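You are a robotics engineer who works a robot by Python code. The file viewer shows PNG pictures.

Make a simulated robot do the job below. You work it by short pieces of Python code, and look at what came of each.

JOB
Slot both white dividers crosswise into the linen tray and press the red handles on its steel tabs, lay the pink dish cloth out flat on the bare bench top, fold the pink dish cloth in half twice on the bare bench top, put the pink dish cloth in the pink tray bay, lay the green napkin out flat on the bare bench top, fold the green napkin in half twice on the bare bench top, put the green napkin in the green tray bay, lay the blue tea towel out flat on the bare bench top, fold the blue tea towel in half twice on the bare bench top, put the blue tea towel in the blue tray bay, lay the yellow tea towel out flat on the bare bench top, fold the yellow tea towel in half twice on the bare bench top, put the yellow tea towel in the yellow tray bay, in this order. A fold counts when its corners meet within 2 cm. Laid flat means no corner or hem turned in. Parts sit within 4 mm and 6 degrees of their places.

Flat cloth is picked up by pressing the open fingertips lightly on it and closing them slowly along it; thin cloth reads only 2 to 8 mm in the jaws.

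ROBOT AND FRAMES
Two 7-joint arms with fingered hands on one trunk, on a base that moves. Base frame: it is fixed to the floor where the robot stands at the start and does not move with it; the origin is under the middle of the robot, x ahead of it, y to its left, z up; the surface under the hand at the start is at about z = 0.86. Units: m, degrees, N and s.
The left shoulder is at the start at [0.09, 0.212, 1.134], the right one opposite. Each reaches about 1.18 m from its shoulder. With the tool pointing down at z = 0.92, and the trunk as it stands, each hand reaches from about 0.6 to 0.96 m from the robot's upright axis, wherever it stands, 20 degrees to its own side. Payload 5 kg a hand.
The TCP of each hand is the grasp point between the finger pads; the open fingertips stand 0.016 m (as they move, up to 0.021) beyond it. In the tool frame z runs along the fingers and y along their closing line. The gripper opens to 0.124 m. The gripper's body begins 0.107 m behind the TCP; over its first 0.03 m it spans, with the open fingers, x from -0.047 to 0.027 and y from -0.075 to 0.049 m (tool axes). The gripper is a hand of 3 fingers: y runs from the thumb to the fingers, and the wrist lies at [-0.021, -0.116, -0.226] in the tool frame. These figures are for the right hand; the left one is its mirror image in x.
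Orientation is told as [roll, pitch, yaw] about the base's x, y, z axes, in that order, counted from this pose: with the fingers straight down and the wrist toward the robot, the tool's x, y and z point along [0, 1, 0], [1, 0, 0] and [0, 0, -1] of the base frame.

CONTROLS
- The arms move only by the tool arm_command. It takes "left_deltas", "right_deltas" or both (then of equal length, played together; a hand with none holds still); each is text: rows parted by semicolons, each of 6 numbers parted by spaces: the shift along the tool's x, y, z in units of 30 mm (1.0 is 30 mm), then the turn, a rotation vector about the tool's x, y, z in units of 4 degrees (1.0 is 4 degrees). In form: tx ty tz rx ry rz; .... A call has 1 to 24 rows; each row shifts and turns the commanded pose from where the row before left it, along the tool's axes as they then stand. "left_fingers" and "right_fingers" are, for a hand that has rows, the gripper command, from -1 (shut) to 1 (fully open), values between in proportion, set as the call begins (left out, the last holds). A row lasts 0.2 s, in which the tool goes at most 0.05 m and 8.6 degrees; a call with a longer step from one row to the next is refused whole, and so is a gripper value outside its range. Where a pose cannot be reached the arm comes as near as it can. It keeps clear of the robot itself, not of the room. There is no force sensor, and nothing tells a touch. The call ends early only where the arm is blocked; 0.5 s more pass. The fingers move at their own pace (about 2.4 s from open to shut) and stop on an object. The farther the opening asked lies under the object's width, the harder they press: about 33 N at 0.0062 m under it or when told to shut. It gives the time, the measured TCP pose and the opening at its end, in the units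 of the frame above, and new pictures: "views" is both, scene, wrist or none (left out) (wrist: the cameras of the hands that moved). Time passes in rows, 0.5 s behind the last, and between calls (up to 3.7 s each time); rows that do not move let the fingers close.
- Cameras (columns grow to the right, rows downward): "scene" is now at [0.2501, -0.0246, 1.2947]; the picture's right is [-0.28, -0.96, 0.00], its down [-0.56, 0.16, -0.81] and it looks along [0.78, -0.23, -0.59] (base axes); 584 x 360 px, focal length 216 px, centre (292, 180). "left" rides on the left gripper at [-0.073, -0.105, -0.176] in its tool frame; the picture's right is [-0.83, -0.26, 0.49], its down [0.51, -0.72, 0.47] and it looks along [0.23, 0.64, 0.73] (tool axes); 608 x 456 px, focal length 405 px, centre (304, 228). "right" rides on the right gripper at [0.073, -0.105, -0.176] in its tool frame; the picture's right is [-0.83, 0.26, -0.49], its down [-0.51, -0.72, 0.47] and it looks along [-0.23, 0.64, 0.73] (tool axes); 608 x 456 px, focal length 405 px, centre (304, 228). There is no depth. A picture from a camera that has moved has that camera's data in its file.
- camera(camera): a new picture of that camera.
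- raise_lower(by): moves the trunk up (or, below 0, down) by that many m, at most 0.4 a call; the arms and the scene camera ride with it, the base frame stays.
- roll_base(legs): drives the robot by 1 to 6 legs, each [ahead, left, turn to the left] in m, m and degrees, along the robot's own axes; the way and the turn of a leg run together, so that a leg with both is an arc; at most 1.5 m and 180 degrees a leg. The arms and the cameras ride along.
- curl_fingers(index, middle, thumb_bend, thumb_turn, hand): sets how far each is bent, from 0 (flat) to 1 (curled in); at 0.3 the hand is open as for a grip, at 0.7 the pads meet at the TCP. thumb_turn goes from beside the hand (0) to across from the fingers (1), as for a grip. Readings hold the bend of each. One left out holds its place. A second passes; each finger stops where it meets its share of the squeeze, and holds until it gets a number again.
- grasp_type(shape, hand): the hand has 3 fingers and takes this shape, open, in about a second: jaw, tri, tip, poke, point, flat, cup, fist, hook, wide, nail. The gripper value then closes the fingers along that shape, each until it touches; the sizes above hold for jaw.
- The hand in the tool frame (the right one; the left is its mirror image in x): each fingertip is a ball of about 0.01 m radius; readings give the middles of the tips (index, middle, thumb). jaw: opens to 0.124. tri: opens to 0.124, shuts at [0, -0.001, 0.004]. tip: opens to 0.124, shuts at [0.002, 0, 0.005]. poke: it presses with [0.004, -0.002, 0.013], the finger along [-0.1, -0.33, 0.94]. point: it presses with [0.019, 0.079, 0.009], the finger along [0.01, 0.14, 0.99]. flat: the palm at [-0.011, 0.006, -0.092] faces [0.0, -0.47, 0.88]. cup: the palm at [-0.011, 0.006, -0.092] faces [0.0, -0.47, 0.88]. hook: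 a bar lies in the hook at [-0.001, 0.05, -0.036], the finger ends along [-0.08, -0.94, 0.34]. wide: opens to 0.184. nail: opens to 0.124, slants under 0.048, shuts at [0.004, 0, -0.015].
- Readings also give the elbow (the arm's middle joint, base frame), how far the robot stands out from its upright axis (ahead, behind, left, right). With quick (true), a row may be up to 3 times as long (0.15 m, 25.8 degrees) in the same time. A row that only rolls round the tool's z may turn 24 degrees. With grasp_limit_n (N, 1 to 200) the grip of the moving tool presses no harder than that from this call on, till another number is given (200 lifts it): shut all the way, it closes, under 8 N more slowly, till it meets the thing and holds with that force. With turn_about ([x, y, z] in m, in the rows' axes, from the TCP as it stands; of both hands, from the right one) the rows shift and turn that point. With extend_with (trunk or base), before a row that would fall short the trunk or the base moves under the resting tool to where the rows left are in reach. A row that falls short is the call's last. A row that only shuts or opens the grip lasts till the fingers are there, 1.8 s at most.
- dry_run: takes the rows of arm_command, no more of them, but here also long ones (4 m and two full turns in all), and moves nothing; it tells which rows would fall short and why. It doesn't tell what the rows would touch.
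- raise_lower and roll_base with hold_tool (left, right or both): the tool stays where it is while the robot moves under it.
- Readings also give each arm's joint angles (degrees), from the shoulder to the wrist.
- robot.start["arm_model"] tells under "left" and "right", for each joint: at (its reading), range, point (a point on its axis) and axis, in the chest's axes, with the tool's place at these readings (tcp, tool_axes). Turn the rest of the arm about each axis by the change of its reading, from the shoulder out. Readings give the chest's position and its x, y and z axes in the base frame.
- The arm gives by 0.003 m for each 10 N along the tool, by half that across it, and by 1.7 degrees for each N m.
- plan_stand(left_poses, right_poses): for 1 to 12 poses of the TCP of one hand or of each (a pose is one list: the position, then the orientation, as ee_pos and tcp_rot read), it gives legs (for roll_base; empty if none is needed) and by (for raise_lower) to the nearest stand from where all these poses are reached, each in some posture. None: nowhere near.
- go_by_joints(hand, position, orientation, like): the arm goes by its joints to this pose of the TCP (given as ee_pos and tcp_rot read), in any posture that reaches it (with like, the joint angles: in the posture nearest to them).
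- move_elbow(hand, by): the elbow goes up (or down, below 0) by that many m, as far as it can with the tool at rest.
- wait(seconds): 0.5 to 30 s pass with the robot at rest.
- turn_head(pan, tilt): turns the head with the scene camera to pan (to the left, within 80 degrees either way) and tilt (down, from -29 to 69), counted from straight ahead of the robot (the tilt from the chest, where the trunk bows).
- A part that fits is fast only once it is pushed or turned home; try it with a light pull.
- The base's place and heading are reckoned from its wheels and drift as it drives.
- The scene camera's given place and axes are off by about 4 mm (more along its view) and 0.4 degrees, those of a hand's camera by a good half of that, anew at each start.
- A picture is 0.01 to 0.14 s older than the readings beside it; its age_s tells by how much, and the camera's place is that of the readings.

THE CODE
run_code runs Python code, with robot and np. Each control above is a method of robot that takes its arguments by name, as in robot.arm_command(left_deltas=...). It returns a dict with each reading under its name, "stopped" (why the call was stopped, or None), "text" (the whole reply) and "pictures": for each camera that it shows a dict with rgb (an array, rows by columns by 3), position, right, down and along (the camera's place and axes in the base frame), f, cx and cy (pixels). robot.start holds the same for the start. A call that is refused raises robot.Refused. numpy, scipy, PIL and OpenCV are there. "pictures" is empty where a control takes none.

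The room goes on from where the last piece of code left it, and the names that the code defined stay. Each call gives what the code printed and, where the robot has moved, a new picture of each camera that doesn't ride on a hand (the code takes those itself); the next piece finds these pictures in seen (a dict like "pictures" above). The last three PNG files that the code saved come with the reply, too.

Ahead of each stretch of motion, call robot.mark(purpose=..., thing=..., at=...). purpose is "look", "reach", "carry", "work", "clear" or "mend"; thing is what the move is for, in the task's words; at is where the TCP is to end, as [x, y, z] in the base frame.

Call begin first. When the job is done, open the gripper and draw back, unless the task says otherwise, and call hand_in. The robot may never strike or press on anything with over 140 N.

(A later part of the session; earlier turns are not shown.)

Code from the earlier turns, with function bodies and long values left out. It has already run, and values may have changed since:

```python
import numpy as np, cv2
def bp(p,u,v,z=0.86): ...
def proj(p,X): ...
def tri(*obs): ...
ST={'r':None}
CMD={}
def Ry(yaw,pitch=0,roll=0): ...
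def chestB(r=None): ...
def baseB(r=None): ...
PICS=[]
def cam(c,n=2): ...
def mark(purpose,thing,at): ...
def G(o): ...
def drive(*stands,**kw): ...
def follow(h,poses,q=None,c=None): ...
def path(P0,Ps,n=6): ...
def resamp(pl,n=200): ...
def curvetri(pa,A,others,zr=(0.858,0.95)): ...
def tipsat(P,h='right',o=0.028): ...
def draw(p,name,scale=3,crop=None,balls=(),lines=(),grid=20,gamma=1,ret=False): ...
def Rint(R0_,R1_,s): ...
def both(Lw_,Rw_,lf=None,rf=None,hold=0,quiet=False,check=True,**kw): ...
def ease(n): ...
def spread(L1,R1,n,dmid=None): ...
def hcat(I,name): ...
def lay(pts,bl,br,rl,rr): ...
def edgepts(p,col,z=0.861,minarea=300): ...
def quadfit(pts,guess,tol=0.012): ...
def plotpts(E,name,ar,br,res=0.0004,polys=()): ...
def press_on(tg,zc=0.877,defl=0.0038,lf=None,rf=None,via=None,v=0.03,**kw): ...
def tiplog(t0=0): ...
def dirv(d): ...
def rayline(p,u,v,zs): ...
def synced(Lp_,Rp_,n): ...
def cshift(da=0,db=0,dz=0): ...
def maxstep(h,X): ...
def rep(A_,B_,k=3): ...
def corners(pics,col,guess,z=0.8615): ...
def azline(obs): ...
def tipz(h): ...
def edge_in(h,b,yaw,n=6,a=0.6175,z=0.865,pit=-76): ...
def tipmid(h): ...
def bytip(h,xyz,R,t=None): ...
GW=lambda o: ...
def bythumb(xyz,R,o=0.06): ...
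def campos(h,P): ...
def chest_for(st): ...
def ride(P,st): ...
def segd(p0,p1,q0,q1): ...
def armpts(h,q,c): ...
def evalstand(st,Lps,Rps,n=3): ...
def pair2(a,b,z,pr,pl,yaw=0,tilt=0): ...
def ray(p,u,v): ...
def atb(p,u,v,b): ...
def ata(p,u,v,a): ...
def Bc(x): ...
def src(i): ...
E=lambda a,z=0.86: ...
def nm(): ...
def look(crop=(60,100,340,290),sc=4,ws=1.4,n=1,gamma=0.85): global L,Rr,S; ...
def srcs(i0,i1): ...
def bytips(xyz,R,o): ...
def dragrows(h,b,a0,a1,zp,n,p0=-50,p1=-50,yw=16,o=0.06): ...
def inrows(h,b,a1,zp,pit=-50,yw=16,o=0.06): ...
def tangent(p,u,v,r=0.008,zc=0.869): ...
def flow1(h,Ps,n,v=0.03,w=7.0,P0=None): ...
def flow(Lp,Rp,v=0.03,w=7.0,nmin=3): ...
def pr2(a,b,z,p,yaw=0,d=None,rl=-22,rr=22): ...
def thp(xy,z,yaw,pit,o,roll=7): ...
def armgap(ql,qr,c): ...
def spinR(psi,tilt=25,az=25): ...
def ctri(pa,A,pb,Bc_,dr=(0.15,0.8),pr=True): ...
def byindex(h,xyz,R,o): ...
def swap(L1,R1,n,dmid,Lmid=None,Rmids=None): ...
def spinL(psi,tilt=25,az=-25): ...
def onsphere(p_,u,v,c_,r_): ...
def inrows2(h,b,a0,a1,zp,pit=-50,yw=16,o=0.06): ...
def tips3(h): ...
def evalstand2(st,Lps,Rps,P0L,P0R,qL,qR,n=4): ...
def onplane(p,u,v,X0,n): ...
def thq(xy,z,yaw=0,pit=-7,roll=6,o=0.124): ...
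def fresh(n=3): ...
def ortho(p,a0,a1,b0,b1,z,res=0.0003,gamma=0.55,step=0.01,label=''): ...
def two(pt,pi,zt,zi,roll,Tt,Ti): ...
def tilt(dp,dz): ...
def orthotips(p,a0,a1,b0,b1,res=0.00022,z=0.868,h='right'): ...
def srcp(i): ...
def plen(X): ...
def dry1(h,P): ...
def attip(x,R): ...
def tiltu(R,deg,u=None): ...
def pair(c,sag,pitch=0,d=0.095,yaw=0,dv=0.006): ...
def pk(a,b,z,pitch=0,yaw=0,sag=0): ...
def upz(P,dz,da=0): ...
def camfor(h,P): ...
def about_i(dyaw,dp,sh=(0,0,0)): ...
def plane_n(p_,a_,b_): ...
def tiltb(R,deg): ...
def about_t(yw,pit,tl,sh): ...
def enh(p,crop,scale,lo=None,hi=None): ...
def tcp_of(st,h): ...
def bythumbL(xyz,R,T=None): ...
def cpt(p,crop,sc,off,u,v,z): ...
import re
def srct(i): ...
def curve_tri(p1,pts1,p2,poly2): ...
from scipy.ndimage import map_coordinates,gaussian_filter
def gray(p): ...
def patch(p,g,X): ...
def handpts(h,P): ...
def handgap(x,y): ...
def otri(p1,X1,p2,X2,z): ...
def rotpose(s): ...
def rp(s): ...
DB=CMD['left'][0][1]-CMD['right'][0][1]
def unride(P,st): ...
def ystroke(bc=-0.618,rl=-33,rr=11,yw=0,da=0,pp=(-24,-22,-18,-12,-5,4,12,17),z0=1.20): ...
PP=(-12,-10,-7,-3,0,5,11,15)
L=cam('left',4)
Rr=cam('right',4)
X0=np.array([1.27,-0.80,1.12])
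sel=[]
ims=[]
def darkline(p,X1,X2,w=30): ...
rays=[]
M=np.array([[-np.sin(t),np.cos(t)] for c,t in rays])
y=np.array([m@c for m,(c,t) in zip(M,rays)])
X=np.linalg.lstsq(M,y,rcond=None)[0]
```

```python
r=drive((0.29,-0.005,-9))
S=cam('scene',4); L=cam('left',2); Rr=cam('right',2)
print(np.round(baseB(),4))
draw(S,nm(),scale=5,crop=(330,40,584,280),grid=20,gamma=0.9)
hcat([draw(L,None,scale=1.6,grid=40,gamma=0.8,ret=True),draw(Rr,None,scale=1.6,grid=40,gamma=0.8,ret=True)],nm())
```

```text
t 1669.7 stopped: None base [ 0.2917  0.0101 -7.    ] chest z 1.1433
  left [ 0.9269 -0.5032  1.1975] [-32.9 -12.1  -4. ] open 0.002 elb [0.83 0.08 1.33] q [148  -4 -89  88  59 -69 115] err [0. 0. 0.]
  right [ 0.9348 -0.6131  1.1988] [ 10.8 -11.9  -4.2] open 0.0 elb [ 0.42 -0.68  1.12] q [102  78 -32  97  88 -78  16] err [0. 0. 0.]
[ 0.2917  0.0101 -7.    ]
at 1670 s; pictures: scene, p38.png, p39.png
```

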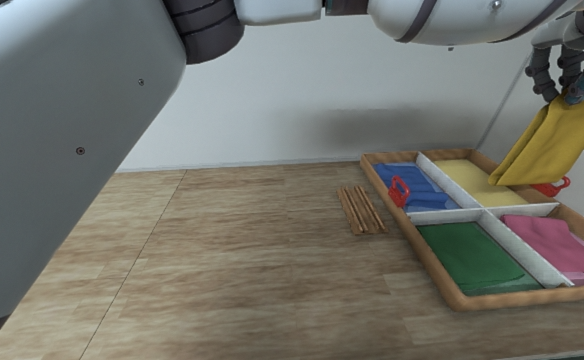

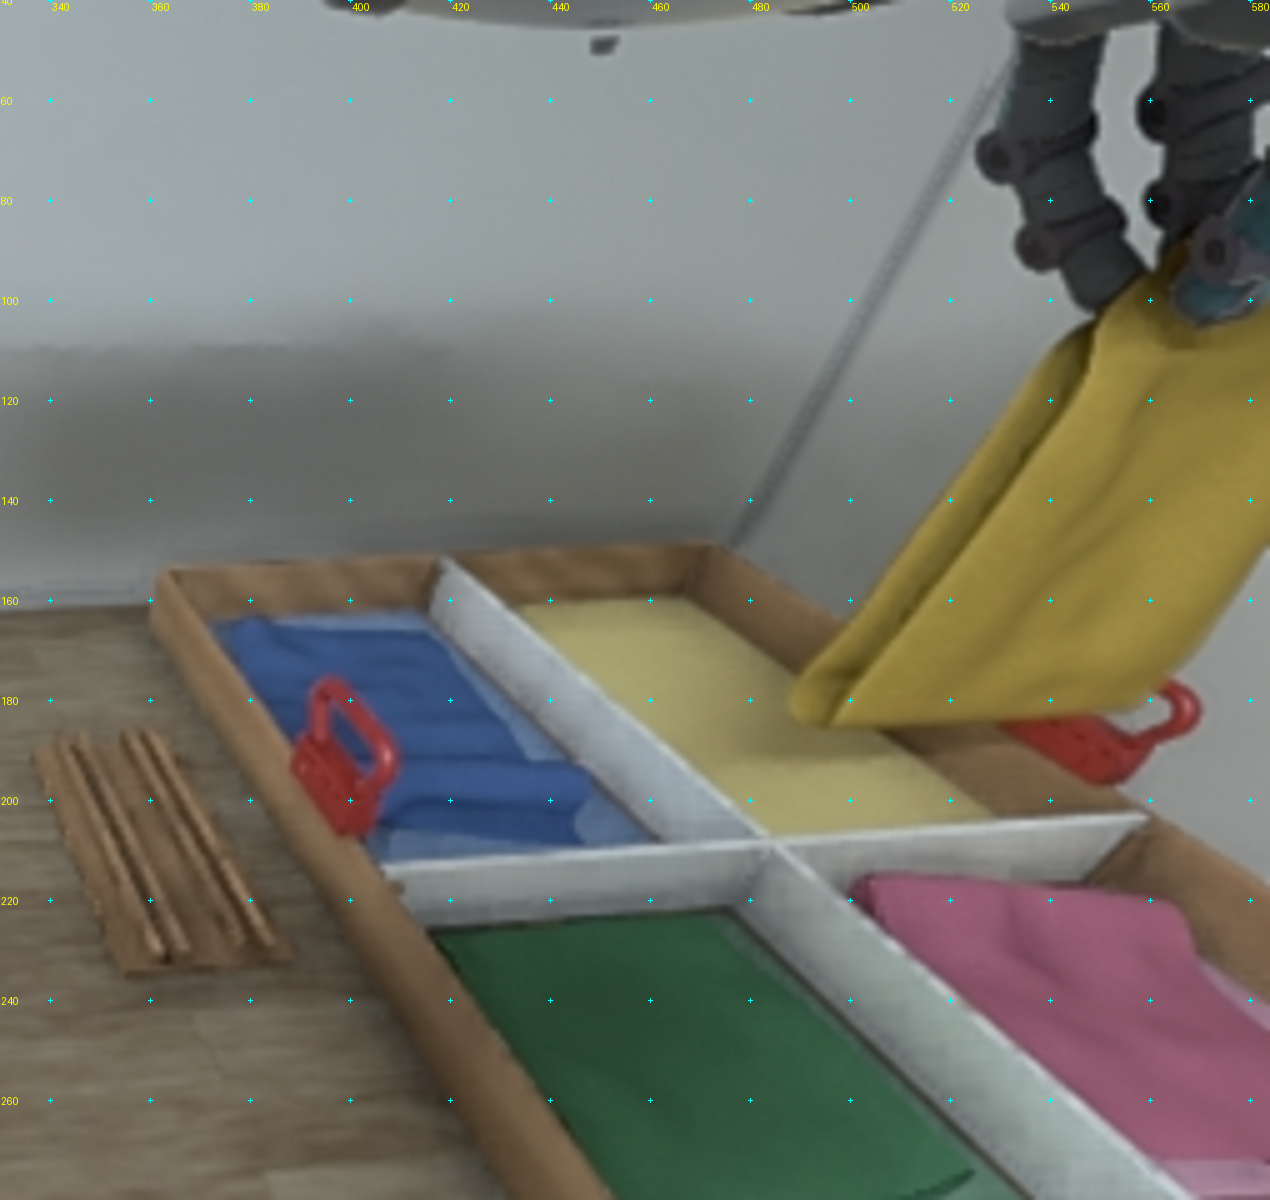

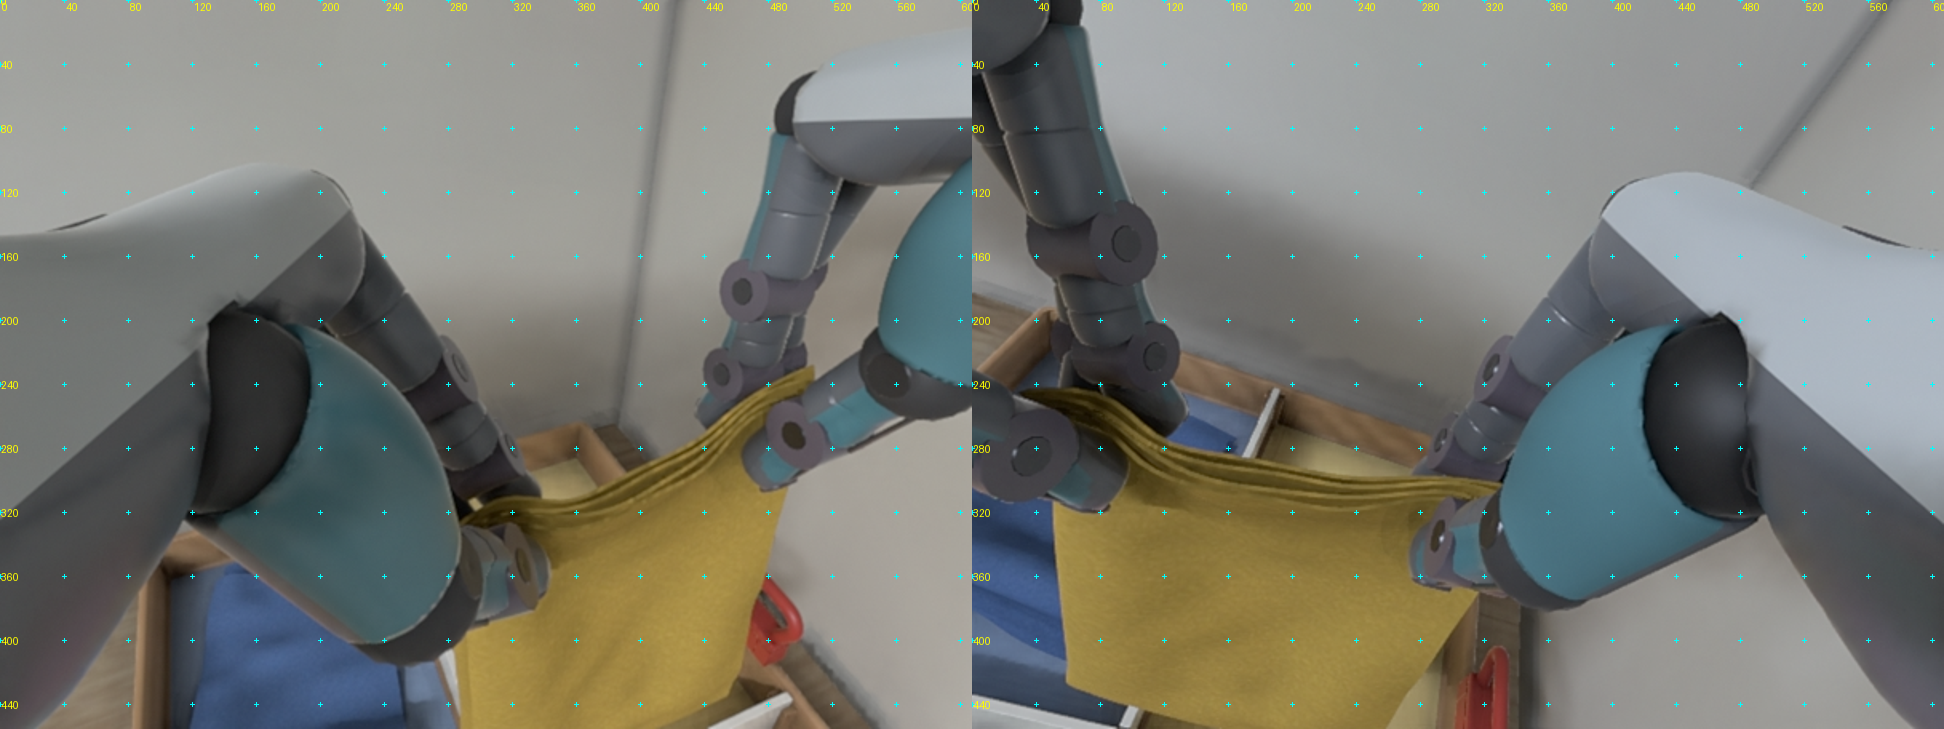

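```python
for n_,(u,v,z) in {'div far':(419,152,0.91),'cross':(485,209.3,0.91),'cross R':(558,203.5,0.91),'floor FR':(467.5,159.3,0.866),'floor R':(529,203.3,0.866),'floor far':(435,161,0.866),'blue floor':(416,163,0.866)}.items(): print(n_,np.round(bp(S,u,v,z),3))
print('R cam: div far',np.round(bp(Rr,191.5,244,0.91),3),'cross',np.round(bp(Rr,97,455,0.91),3),'Lcam crossR',np.round(bp(L,492,436,0.91),3),'floor far',np.round(bp(Rr,190,283,0.866),3),'floor R',np.round(bp(Rr,295,420,0.866),3))
BLk,e=tri((S,494,185.5),(Rr,59.5,426)); print('bottom left',np.round(BLk,3),np.round(e,1).tolist())
BRk,e=tri((S,559,181),(L,456,433)); print('bottom right',np.round(BRk,3),np.round(e,1).tolist())
print('corner top R',tri((L,508.5,229),(S,583,100))[0] if False else '', [np.round(np.mean(tipz(h),0),4).tolist() for h in ('left','right')])
for rl,rr,yw,ae in ((-33,11,-6,0),(-36,11,-6,0),(-38,10,-10,0),(-36,11,-6,-0.008)):
    W=ystroke(rl=rl,rr=rr,yw=yw,pp=PP,da=ae); Lp=[(w[0][0]+[0.008,0,0],w[0][1]) for w in W[1:]]; Rp=[w[1] for w in W[1:]]
    FL=follow('left',path(CMD['left'],Lp,2)); FR=follow('right',path(CMD['right'],Rp,2))
    print(rl,rr,yw,ae,round(float(max(x[1] for x in FL)),4),np.round(FL[-1][0]).astype(int).tolist(),round(float(max(x[1] for x in FR)),4),np.round(FR[-1][0]).astype(int).tolist(),'elb',round(float(min(x[2][1] for x in FR)),3),'wrist',np.round(handpts('right',Rp[-1])[3],3))
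```

```text
div far [ 1.227 -0.503  0.91 ]
cross [ 0.926 -0.514  0.91 ]
cross R [ 0.936 -0.718  0.91 ]
floor FR [ 1.237 -0.713  0.866]
floor R [ 0.986 -0.717  0.866]
floor far [ 1.232 -0.583  0.866]
blue floor [ 1.222 -0.504  0.866]
R cam: div far [ 1.23  -0.505  0.91 ] cross [ 0.935 -0.518  0.91 ] Lcam crossR [ 0.939 -0.719  0.91 ] floor far [ 1.196 -0.524  0.866] floor R [ 1.046 -0.718  0.866]
bottom left [ 0.922 -0.491  0.99 ] [[0.0, 0.0], [0.0, -0.1]]
bottom right [ 0.923 -0.641  0.996] [[-0.4, -0.2], [0.7, 0.5]]
corner top R  [[0.9191, -0.502, 1.1918], [0.9333, -0.6141, 1.1925]]
-33 11 -6 0 0.0214 [123, -22, -97, 25, 93, -49, 66] 0.0001 [111, 43, -49, 38, 72, -82, -8] elb -0.69 wrist [ 1.085 -0.73   1.148]
-36 11 -6 0 0.0127 [121, -22, -90, 25, 88, -48, 66] 0.0001 [111, 43, -49, 38, 72, -82, -8] elb -0.69 wrist [ 1.085 -0.73   1.148]
-38 10 -10 0 0.0128 [121, -22, -90, 23, 93, -47, 59] 0.0 [110, 44, -48, 41, 69, -81, -2] elb -0.69 wrist [ 1.082 -0.722  1.149]
-36 11 -6 -0.008 0.0084 [121, -22, -90, 26, 87, -49, 66] 0.0 [110, 44, -48, 41, 72, -82, -6] elb -0.69 wrist [ 1.077 -0.73   1.148]
at 1670 s; pictures: none, as the robot has not moved
```

```python
def ystroke2(rl,rr,yw,pL,pR,ae=1.155,bc=-0.610):
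    pts=[(0.938,1.14,0.016,0),(0.962,1.088,0.002,0.1),(1.002,1.060,0,0.3),(1.043,1.022,0,0.5),(1.091,0.972,0.001,0.72),(1.128,0.934,0.002,0.9),(1.155,0.909,0.003,1)]
    return [((np.array([a+(ae-1.155)*f+0.0085,bc+db+DB/2,z]),Ry(yw,-11+(pL+11)*f,-33+(rl+33)*min(1,2*f))),(np.array([a+(ae-1.155)*f,bc+db-DB/2,z]),Ry(yw,-11+(pR+11)*f,11+(rr-11)*min(1,2*f)))) for a,z,db,f in pts]
for rl,rr,yw,pL,pR in ((-36,11,-4,8,12),(-38,10,-4,5,12),(-40,10,-4,8,12),(-42,10,-4,8,14),(-40,10,0,8,14),(-40,10,-4,4,14)):
    W=ystroke2(rl,rr,yw,pL,pR); Lp=[w[0] for w in W]; Rp=[w[1] for w in W]
    FL=follow('left',path(CMD['left'],Lp,2)); FR=follow('right',path(CMD['right'],Rp,2))
    print(rl,rr,yw,pL,pR,round(float(max(x[1] for x in FL)),4),np.round(FL[-1][0]).astype(int).tolist(),round(float(max(x[1] for x in FR)),4),np.round(FR[-1][0]).astype(int).tolist(),'elb',round(float(min(x[2][1] for x in FR)),3),'wristL',np.round(handpts('left',Lp[-1])[3],3),'R',np.round(handpts('right',Rp[-1])[3],3))
```

```text
-36 11 -4 8 12 0.0001 [121, -20, -90, 30, 78, -45, 73] 0.0 [110, 44, -48, 41, 73, -80, -8] elb -0.689 wristL [ 1.083 -0.397  1.094] R [ 1.083 -0.72   1.146]
-38 10 -4 5 12 0.0 [121, -17, -93, 37, 73, -42, 80] 0.0 [110, 44, -48, 42, 72, -80, -8] elb -0.689 wristL [ 1.073 -0.39   1.084] R [ 1.083 -0.716  1.147]
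-40 10 -4 8 12 0.0001 [120, -18, -91, 35, 77, -42, 77] 0.0 [110, 44, -48, 42, 72, -80, -8] elb -0.689 wristL [ 1.082 -0.385  1.083] R [ 1.083 -0.716  1.147]
-42 10 -4 8 14 0.0 [120, -16, -91, 37, 76, -40, 79] 0.0 [111, 42, -49, 39, 71, -81, -9] elb -0.689 wristL [ 1.082 -0.38   1.078] R [ 1.091 -0.717  1.149]
-40 10 0 8 14 0.0 [121, -17, -93, 37, 72, -43, 86] 0.0 [112, 41, -49, 36, 73, -82, -14] elb -0.688 wristL [ 1.071 -0.391  1.083] R [ 1.095 -0.721  1.149]
-40 10 -4 4 14 0.0 [121, -16, -94, 39, 71, -39, 83] 0.0 [111, 42, -49, 39, 71, -81, -9] elb -0.689 wristL [ 1.07  -0.384  1.076] R [ 1.091 -0.717  1.149]
at 1670 s; pictures: none, as the robot has not moved
```

```python
W=ystroke2(-36,10,-4,6,13,bc=-0.612)
Lp=[w[0] for w in W]; Rp=[w[1] for w in W]
first=[(np.array([0.9355,-0.535,1.178]),Ry(-4,-11.5,-33)),(np.array([0.932,-0.644,1.178]),Ry(-4,-11.5,11))]
A,B=synced([first[0]]+Lp[:-1],[first[1]]+Rp[:-1],24); rep(A,B,6)
print([np.round((x[0]+y[0])/2,3).tolist() for x,y in zip(A,B)][::2])
FL=follow('left',A); FR=follow('right',B); print('armgap',round(min(armgap(x[0],y[0],chestB()) for x,y in zip(FL,FR)),3),min(round(float(np.linalg.norm(campos('left',x)-campos('right',y))),3) for x,y in zip(A,B)))
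mark('carry','yellow tea towel',Rp[-1][0])
r=both(A,B)
S=cam('scene',4); L=cam('left',3); Rr=cam('right',3)
draw(S,nm(),scale=8,crop=(420,110,584,230),grid=10,gamma=0.9)
hcat([draw(L,None,scale=1.6,grid=40,gamma=0.8,ret=True),draw(Rr,None,scale=1.6,grid=40,gamma=0.8,ret=True)],nm())
```

```text
left step (np.float64(0.019), np.float64(1.4)) [[148, -5, -89, 87, 59, -69, 115], [143, -9, -93, 82, 56, -65, 116], [136, -10, -95, 71, 57, -56, 110], [128, -12, -95, 57, 64, -48, 98], [124, -16, -94, 44, 70, -45, 86]] e 0.0002
right step (np.float64(0.019), np.float64(1.9)) [[102, 78, -32, 96, 89, -77, 15], [95, 82, -34, 94, 92, -69, 10], [99, 69, -39, 81, 83, -76, 6], [104, 57, -44, 65, 77, -80, 1], [108, 49, -47, 51, 74, -81, -4]] e 0.0002
[[0.931, -0.567, 1.194], [0.933, -0.586, 1.183], [0.938, -0.595, 1.159], [0.946, -0.598, 1.126], [0.96, -0.608, 1.095], [0.987, -0.612, 1.072], [1.019, -0.612, 1.05], [1.045, -0.612, 1.024], [1.069, -0.612, 0.999], [1.092, -0.611, 0.976], [1.111, -0.611, 0.956], [1.126, -0.61, 0.94]]
armgap 0.109 0.105
t 1675.6 stopped: None base [ 0.2918  0.0101 -7.    ] chest z 1.145
  left [ 1.1368 -0.5558  0.935 ] [-36.    4.6  -3.8] open 0.002 elb [ 0.84 -0.01  1.12] q [122 -16 -89  44  66 -48  85] err [ 0.3 -0.2  1. ]
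  right [ 1.1262 -0.6616  0.9347] [10.1 10.8 -4.4] open 0.0 elb [ 0.64 -0.59  1.06] q [107  49 -46  52  73 -81  -3] err [-1.8  2.8  0.7]
at 1676 s; pictures: scene, p0.png, p1.png
```

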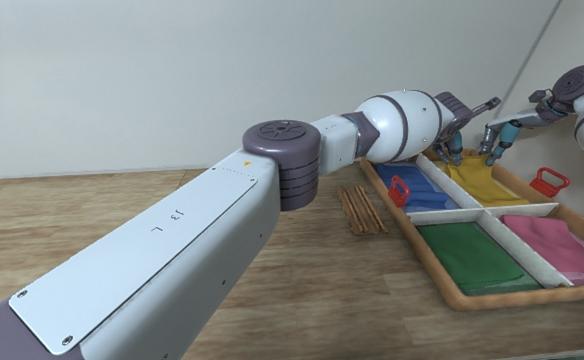

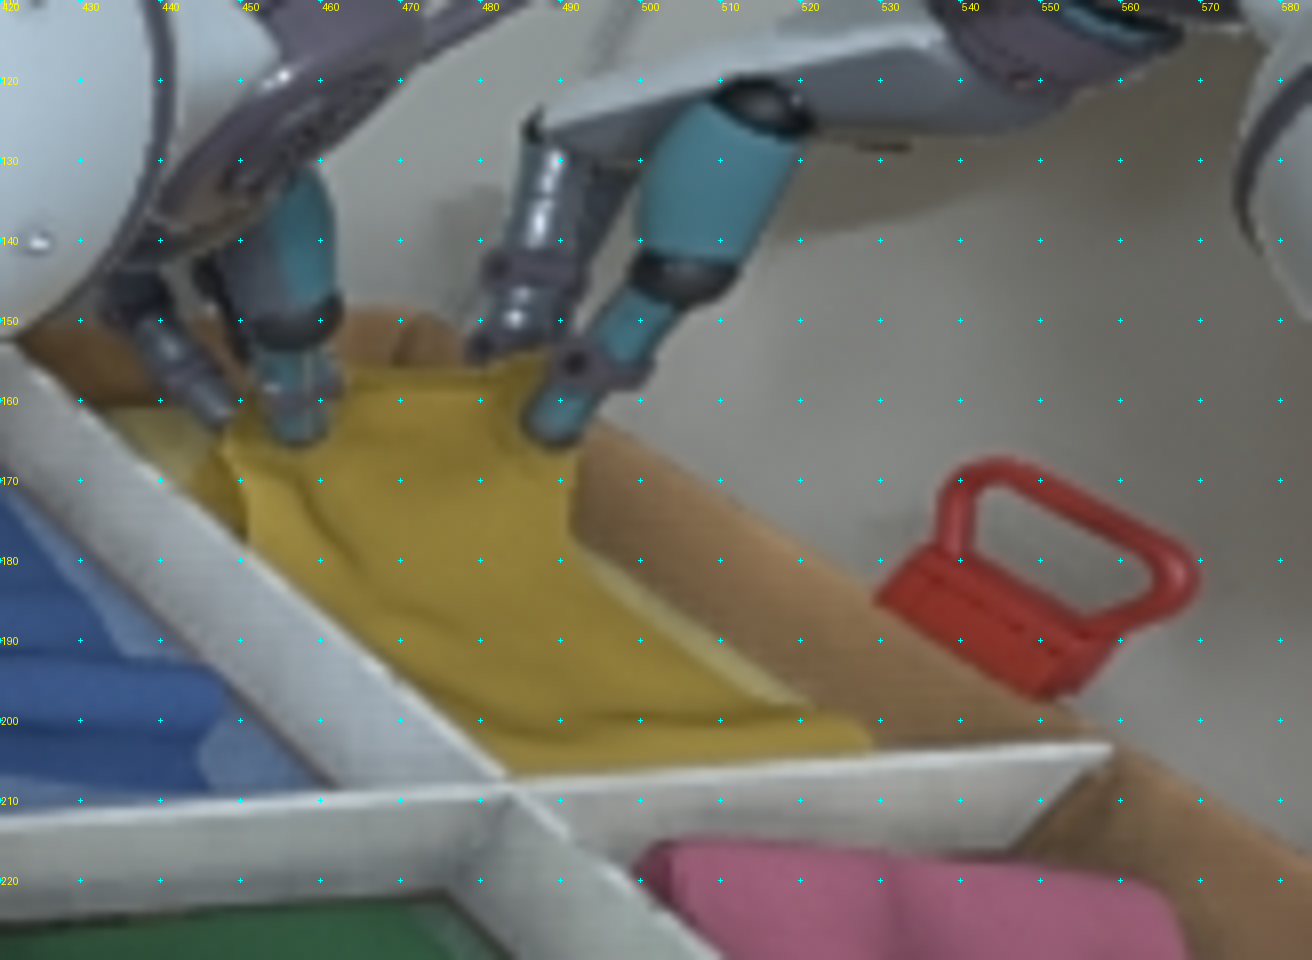

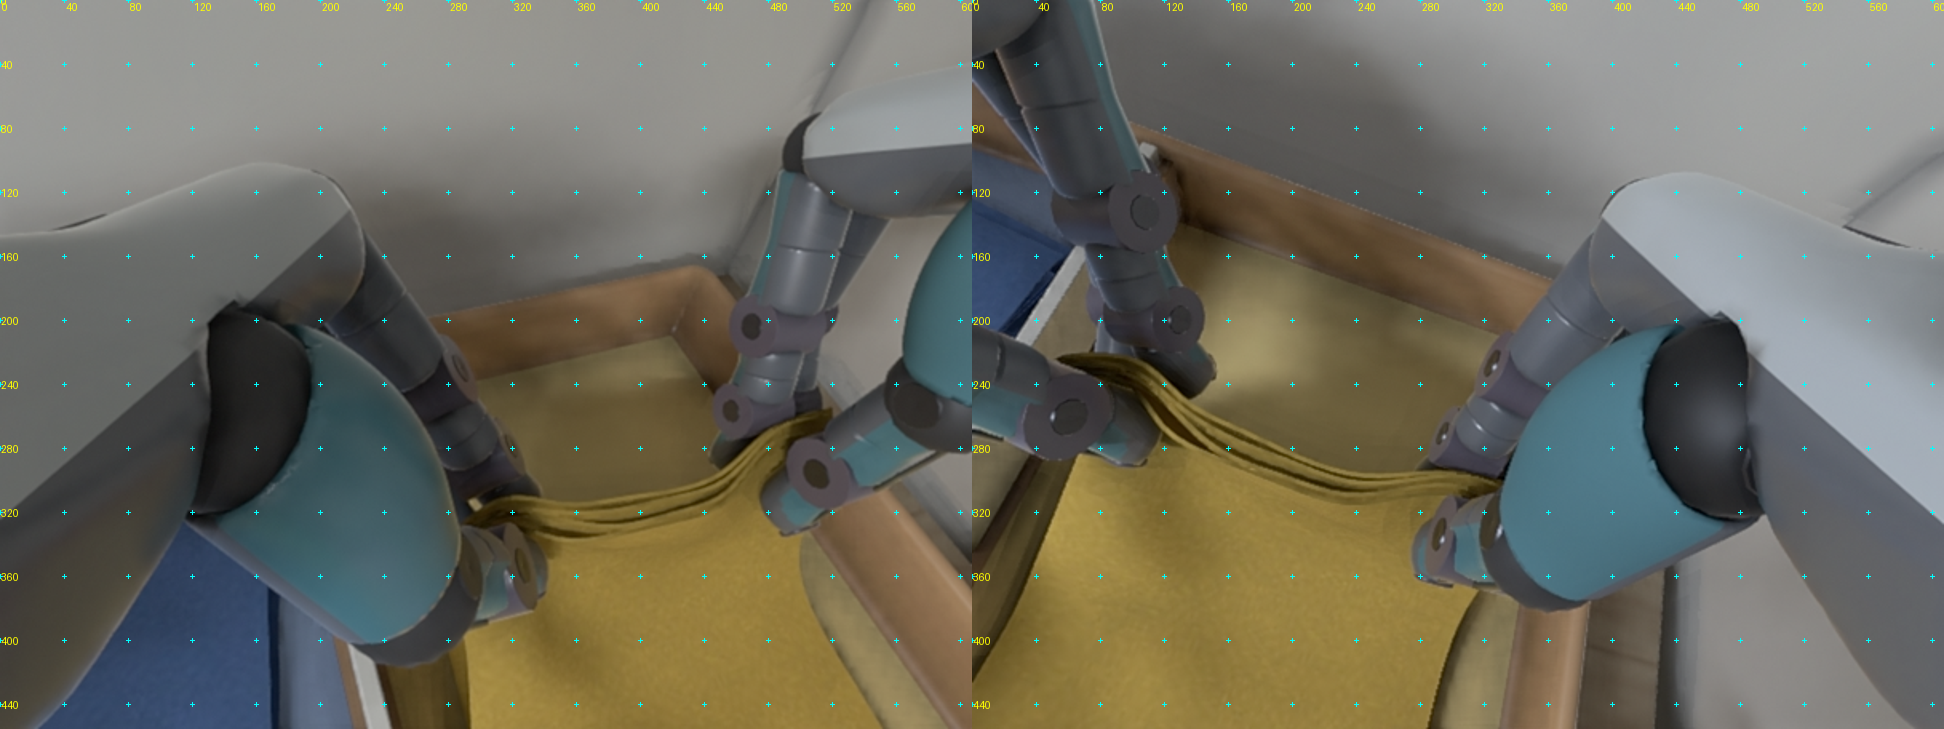

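```python
print('far floor',np.round(bp(L,419,210,0.866),4),np.round(bp(L,300,238,0.866),4),np.round(bp(Rr,140,141,0.866),4),np.round(bp(Rr,330,208,0.866),4))
print('right floor',np.round(bp(L,575,410,0.866),4),np.round(bp(Rr,336,420,0.866),4),'divider',np.round(bp(L,222,420,0.91),4),np.round(bp(Rr,45,205,0.91),4),np.round(bp(Rr,0,330,0.866),4))
print('packet right edge',np.round(bp(L,552,455,0.872),4),np.round(bp(Rr,286,455,0.874),4),np.round(bp(S,510,194,0.872),4),'crease',np.round(bp(S,528.5,203,0.878),4),np.round(bp(S,500,202.5,0.884),4))
print('packet left',np.round(bp(Rr,0,425,0.875),4),np.round(bp(L,294,455,0.885),4))
hcat([enh(L,(200,370,340,456),7),enh(Rr,(0,260,110,440),4)],nm())
```

```text
far floor [ 1.2356 -0.7055  0.866 ] [ 1.2313 -0.5917  0.866 ] [ 1.2295 -0.5184  0.866 ] [ 1.236  -0.6722  0.866 ]
right floor [ 1.0546 -0.7229  0.866 ] [ 1.0864 -0.7123  0.866 ] divider [ 1.1043 -0.5051  0.91  ] [ 1.1411 -0.5086  0.91  ] [ 1.0781 -0.5066  0.866 ]
packet right edge [ 1.0384 -0.685   0.872 ] [ 1.0594 -0.6835  0.874 ] [ 1.023 -0.69   0.872] crease [ 0.9754 -0.6984  0.878 ] [ 0.9755 -0.6115  0.884 ]
packet left [ 1.0359 -0.535   0.875 ] [ 1.0827 -0.5374  0.885 ]
at 1676 s; pictures: p2.png
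```

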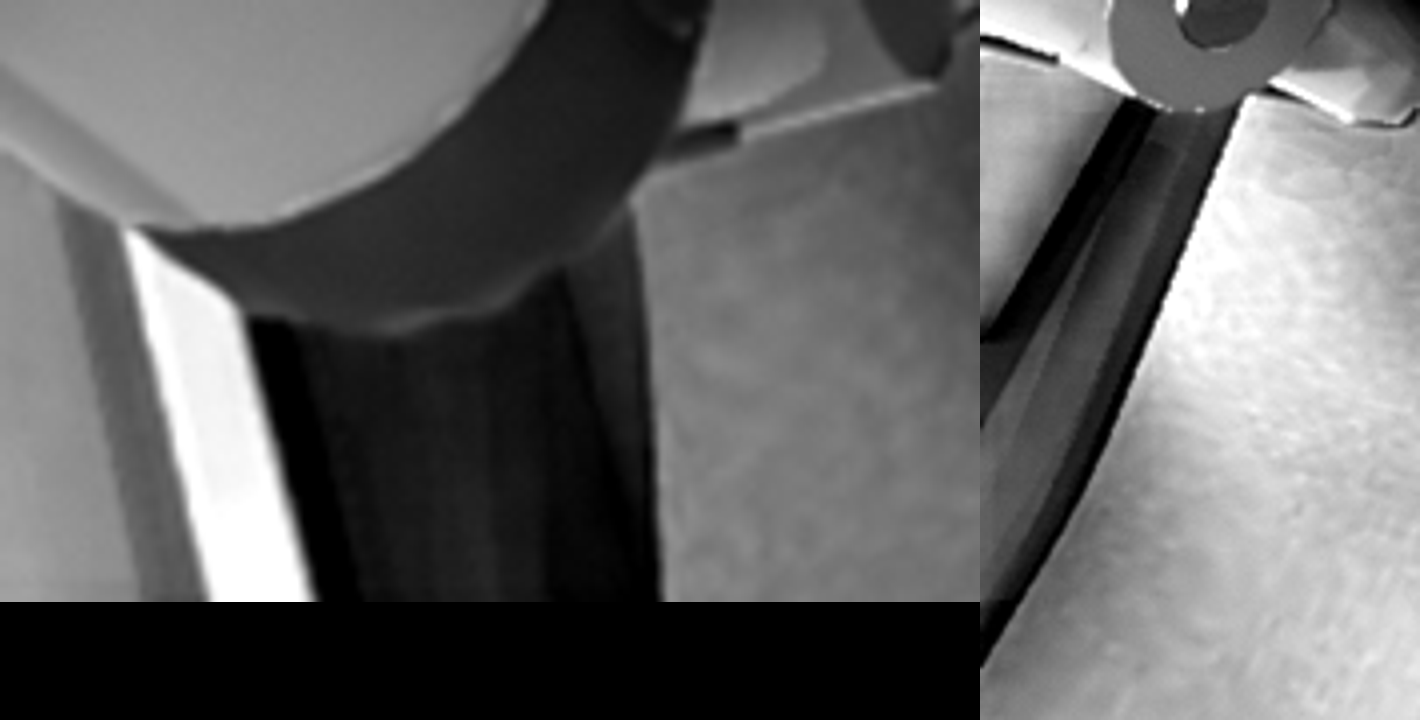

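```python
Le=(np.array([1.1655,-0.5555,0.913]),Ry(-4,6,-36)); Re=(np.array([1.159,-0.6655,0.908]),Ry(-4,14,10))
A,B=synced([Le],[Re],5)
r=both(A,B,quiet=True)
if r is not None:
    print(np.round(tipz('left'),3).tolist(),np.round(tipz('right'),3).tolist())
    seq=[(0,0),(0,0),(0.001,0.001),(0.003,0.003),(0.006,0.009),(0.008,0.020),(0.008,0.036),(0.004,0.056)]
    mark('clear','yellow tea towel',Re[0]+[0.004,0,0.056])
    A=[(Le[0]+[da,max(0,dz-0.02)*0.5,dz],Ry(-4,6-60*dz,-36)) for da,dz in seq]; B=[(Re[0]+[da,0,dz],Ry(-4,14-120*dz,10)) for da,dz in seq]
    r=both(A,B,lf=GW(0.046),rf=G(0.046))
    S=cam('scene',4); L=cam('left',5); Rr=cam('right',5)
    draw(S,nm(),scale=8,crop=(420,110,584,230),grid=10,gamma=0.9)
    hcat([draw(L,None,scale=1.6,grid=40,gamma=0.8,ret=True),draw(Rr,None,scale=1.6,grid=40,gamma=0.8,ret=True)],nm())
```

```text
[[1.161, -0.565, 0.916], [1.164, -0.545, 0.902], [1.141, -0.556, 0.914]] [[1.164, -0.656, 0.904], [1.159, -0.678, 0.901], [1.141, -0.664, 0.907]]
t 1681.2 stopped: None base [ 0.2919  0.01   -7.    ] chest z 1.1436
  left [ 1.1692 -0.5394  0.9693] [-35.8   2.6  -3.8] open 0.0446 elb [ 0.84 -0.01  1.14] q [124 -16 -89  40  70 -47  80] err [-0.3 -1.9  0.3]
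  right [ 1.1594 -0.6621  0.9659] [10.1  7.4 -4.1] open 0.0452 elb [ 0.67 -0.57  1.08] q [112  46 -47  46  73 -80  -6] err [-3.6  3.4  1.9]
at 1681 s; pictures: scene, p3.png, p4.png
```

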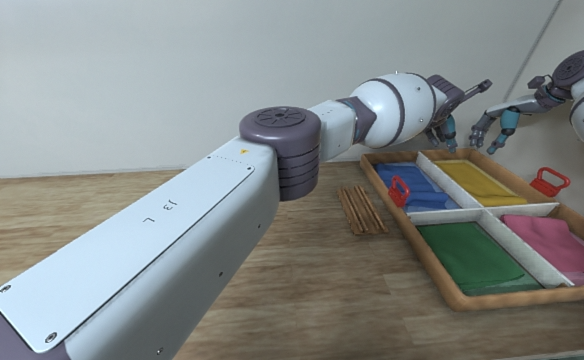

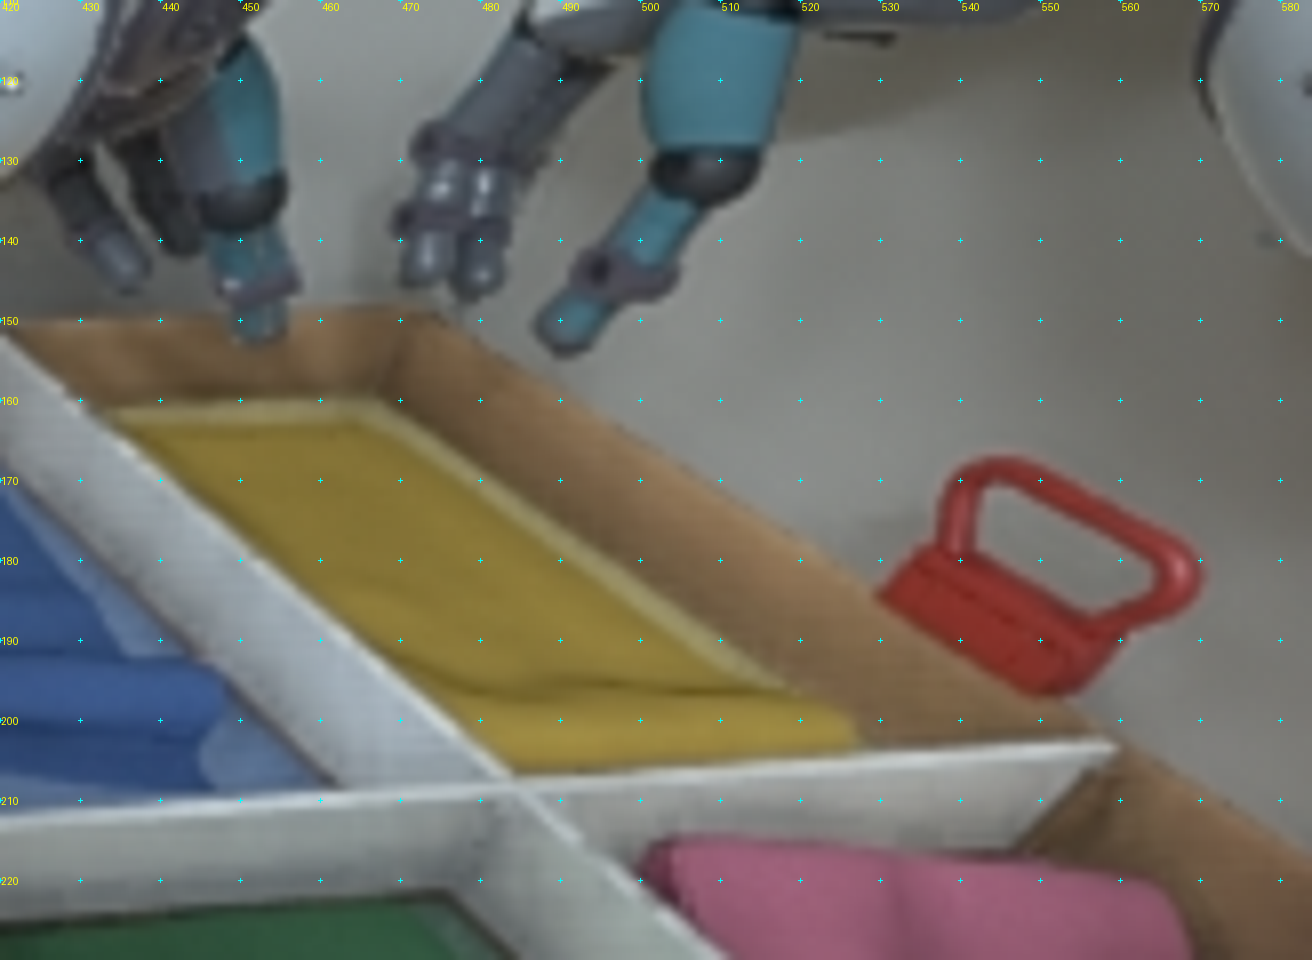

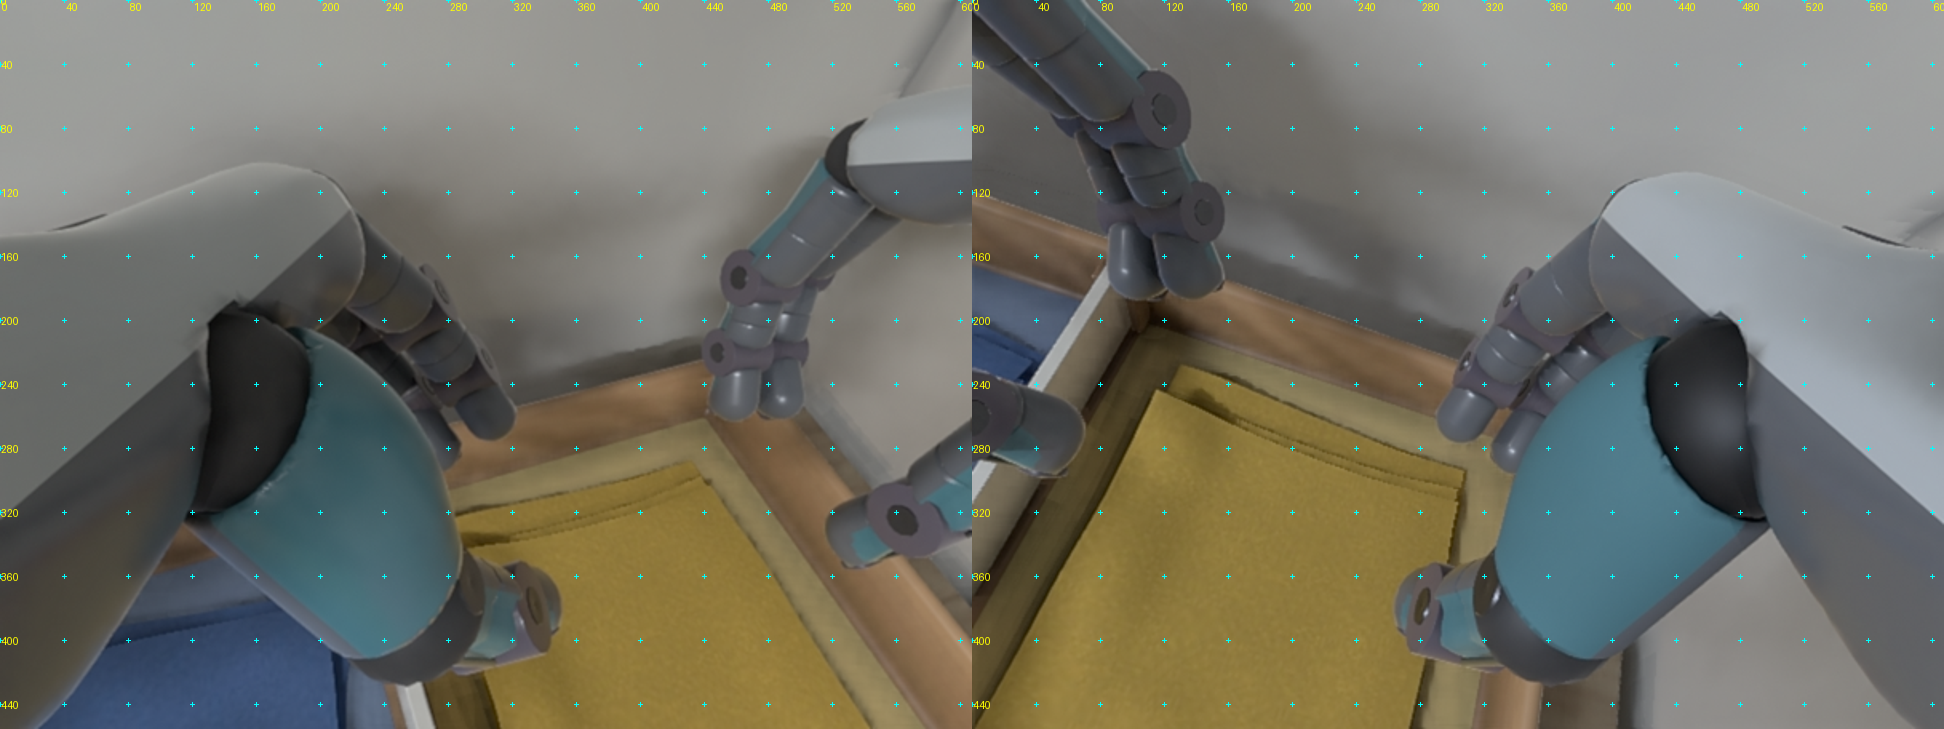

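```python
hcat([enh(L,(410,275,465,325),13),enh(Rr,(275,280,325,330),13),enh(Rr,(100,215,165,275),9)],nm())
```

```text
at 1681 s; pictures: p5.png
```

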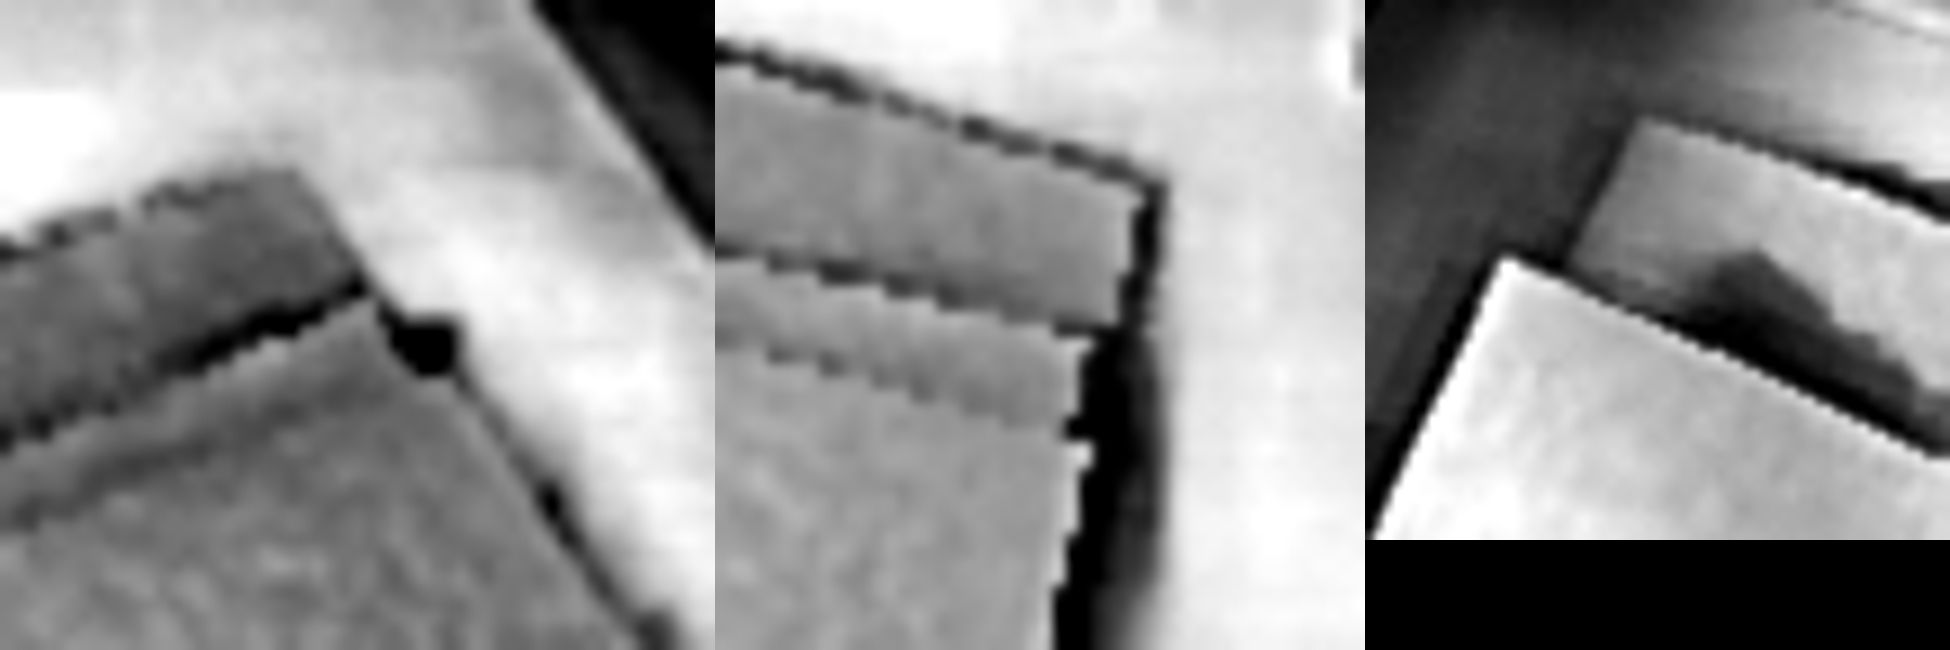

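```python
lp=lambda u,v:(410+u/13-0.5,275+v/13-0.5); rp_=lambda u,v:(275+(u-715)/13-0.5,280+v/13-0.5); kp=lambda u,v:(100+(u-1365)/9-0.5,215+v/9-0.5)
YC={}
for n_,l_,r_ in (('l3',(293,170),(1142,192)),('l2',(372,293),(1092,338)),('top',(448,376),(1093,440))):
    X,e=tri((L,*lp(*l_)),(Rr,*rp_(*r_))); YC[n_]=X; print(n_,np.round(X,4),np.round(e,1).tolist())
YC['l4']=bp(Rr,*rp_(1168,186),0.8665); print('l4',np.round(YC['l4'],4))
print({a+b:round(float(np.linalg.norm(YC[a]-YC[b])),4) for a in YC for b in YC if a<b})
for zt,zb in ((0.876,0.869),(0.881,0.870),(0.886,0.870)):
    kt,kb=bp(Rr,*kp(1502,255),zt),bp(Rr,*kp(1640,117),zb); print('K',np.round(kt,4),np.round(kb,4),np.linalg.norm(kt-kb))
```

```text
l3 [ 1.2106 -0.6797  0.8724] [[-0.4, -0.9], [-0.3, 0.9]]
l2 [ 1.1999 -0.6785  0.8744] [[-0.3, -0.8], [-0.2, 0.8]]
top [ 1.1935 -0.6801  0.8746] [[-0.5, -1.2], [-0.4, 1.3]]
l4 [ 1.215  -0.6826  0.8665]
{'l3top': 0.0172, 'l3l4': 0.0079, 'l2l3': 0.0109, 'l2top': 0.0066, 'l2l4': 0.0175, 'l4top': 0.0231}
K [ 1.1962 -0.5333  0.876 ] [ 1.2145 -0.5353  0.869 ] 0.019737846486195476
K [ 1.1942 -0.5347  0.881 ] [ 1.2141 -0.5356  0.87  ] 0.022723593423676403
K [ 1.1922 -0.5361  0.886 ] [ 1.2141 -0.5356  0.87  ] 0.027073283334549815
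at 1681 s; pictures: none, as the robot has not moved
```

```python
import sys, inspect
print(sys._getframe().f_code.co_filename)
print(ST['r']['text'][:3000])
look()
```

```text
code753
clock: 1681.2
left_ee_pos: [0.9898, -0.8236, 0.9693]
left_tcp_rot: [-35.8, 2.6, -18.8]
left_opening: 0.0446
left_shape: wide
left_bend: [0.55, 0.55, 0.55, 1.0]
left_fingertips: [[-0.0093, 0.0323, 0.0047], [0.0153, 0.032, 0.0048], [0.0002, -0.0343, 0.0048]]
left_joint angles: [124.4, -15.6, -89.0, 40.0, 70.0, -46.8, 79.7]
left_elbow: [0.8076, -0.2229, 1.1395]
right_ee_pos: [0.9485, -0.9396, 0.9659]
right_tcp_rot: [10.1, 7.4, -19.1]
right_opening: 0.0452
right_shape: jaw
right_bend: [0.56, 0.55, 0.56, 1.0]
right_fingertips: [[0.0088, 0.032, 0.0054], [-0.0157, 0.0332, 0.0053], [0.0, -0.0344, 0.0045]]
right_joint angles: [111.6, 45.9, -46.9, 45.9, 72.6, -79.5, -6.2]
right_elbow: [0.4968, -0.7265, 1.0841]
left joints allow a turn about the tool's z of: [40.0, -20.0]
right joints allow a turn about the tool's z of: [90.0, -20.0]
trunk travel left (down, up): [-0.325, 0.239]
robot x, y, heading: [0.2845, -0.0659, -22.0]
stands out: [1.025, 0.29, 0.293, 0.702]
chest position: [0.3552, -0.0919, 1.1436]
chest axes: [[0.7701, -0.3122, -0.5563], [0.3757, 0.9267, 0.0], [0.5156, -0.209, 0.831]]
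head pan, tilt: [4.9, 35.9]
<lambda> (o)
at 1681 s; pictures: p6.png, p7.png
```

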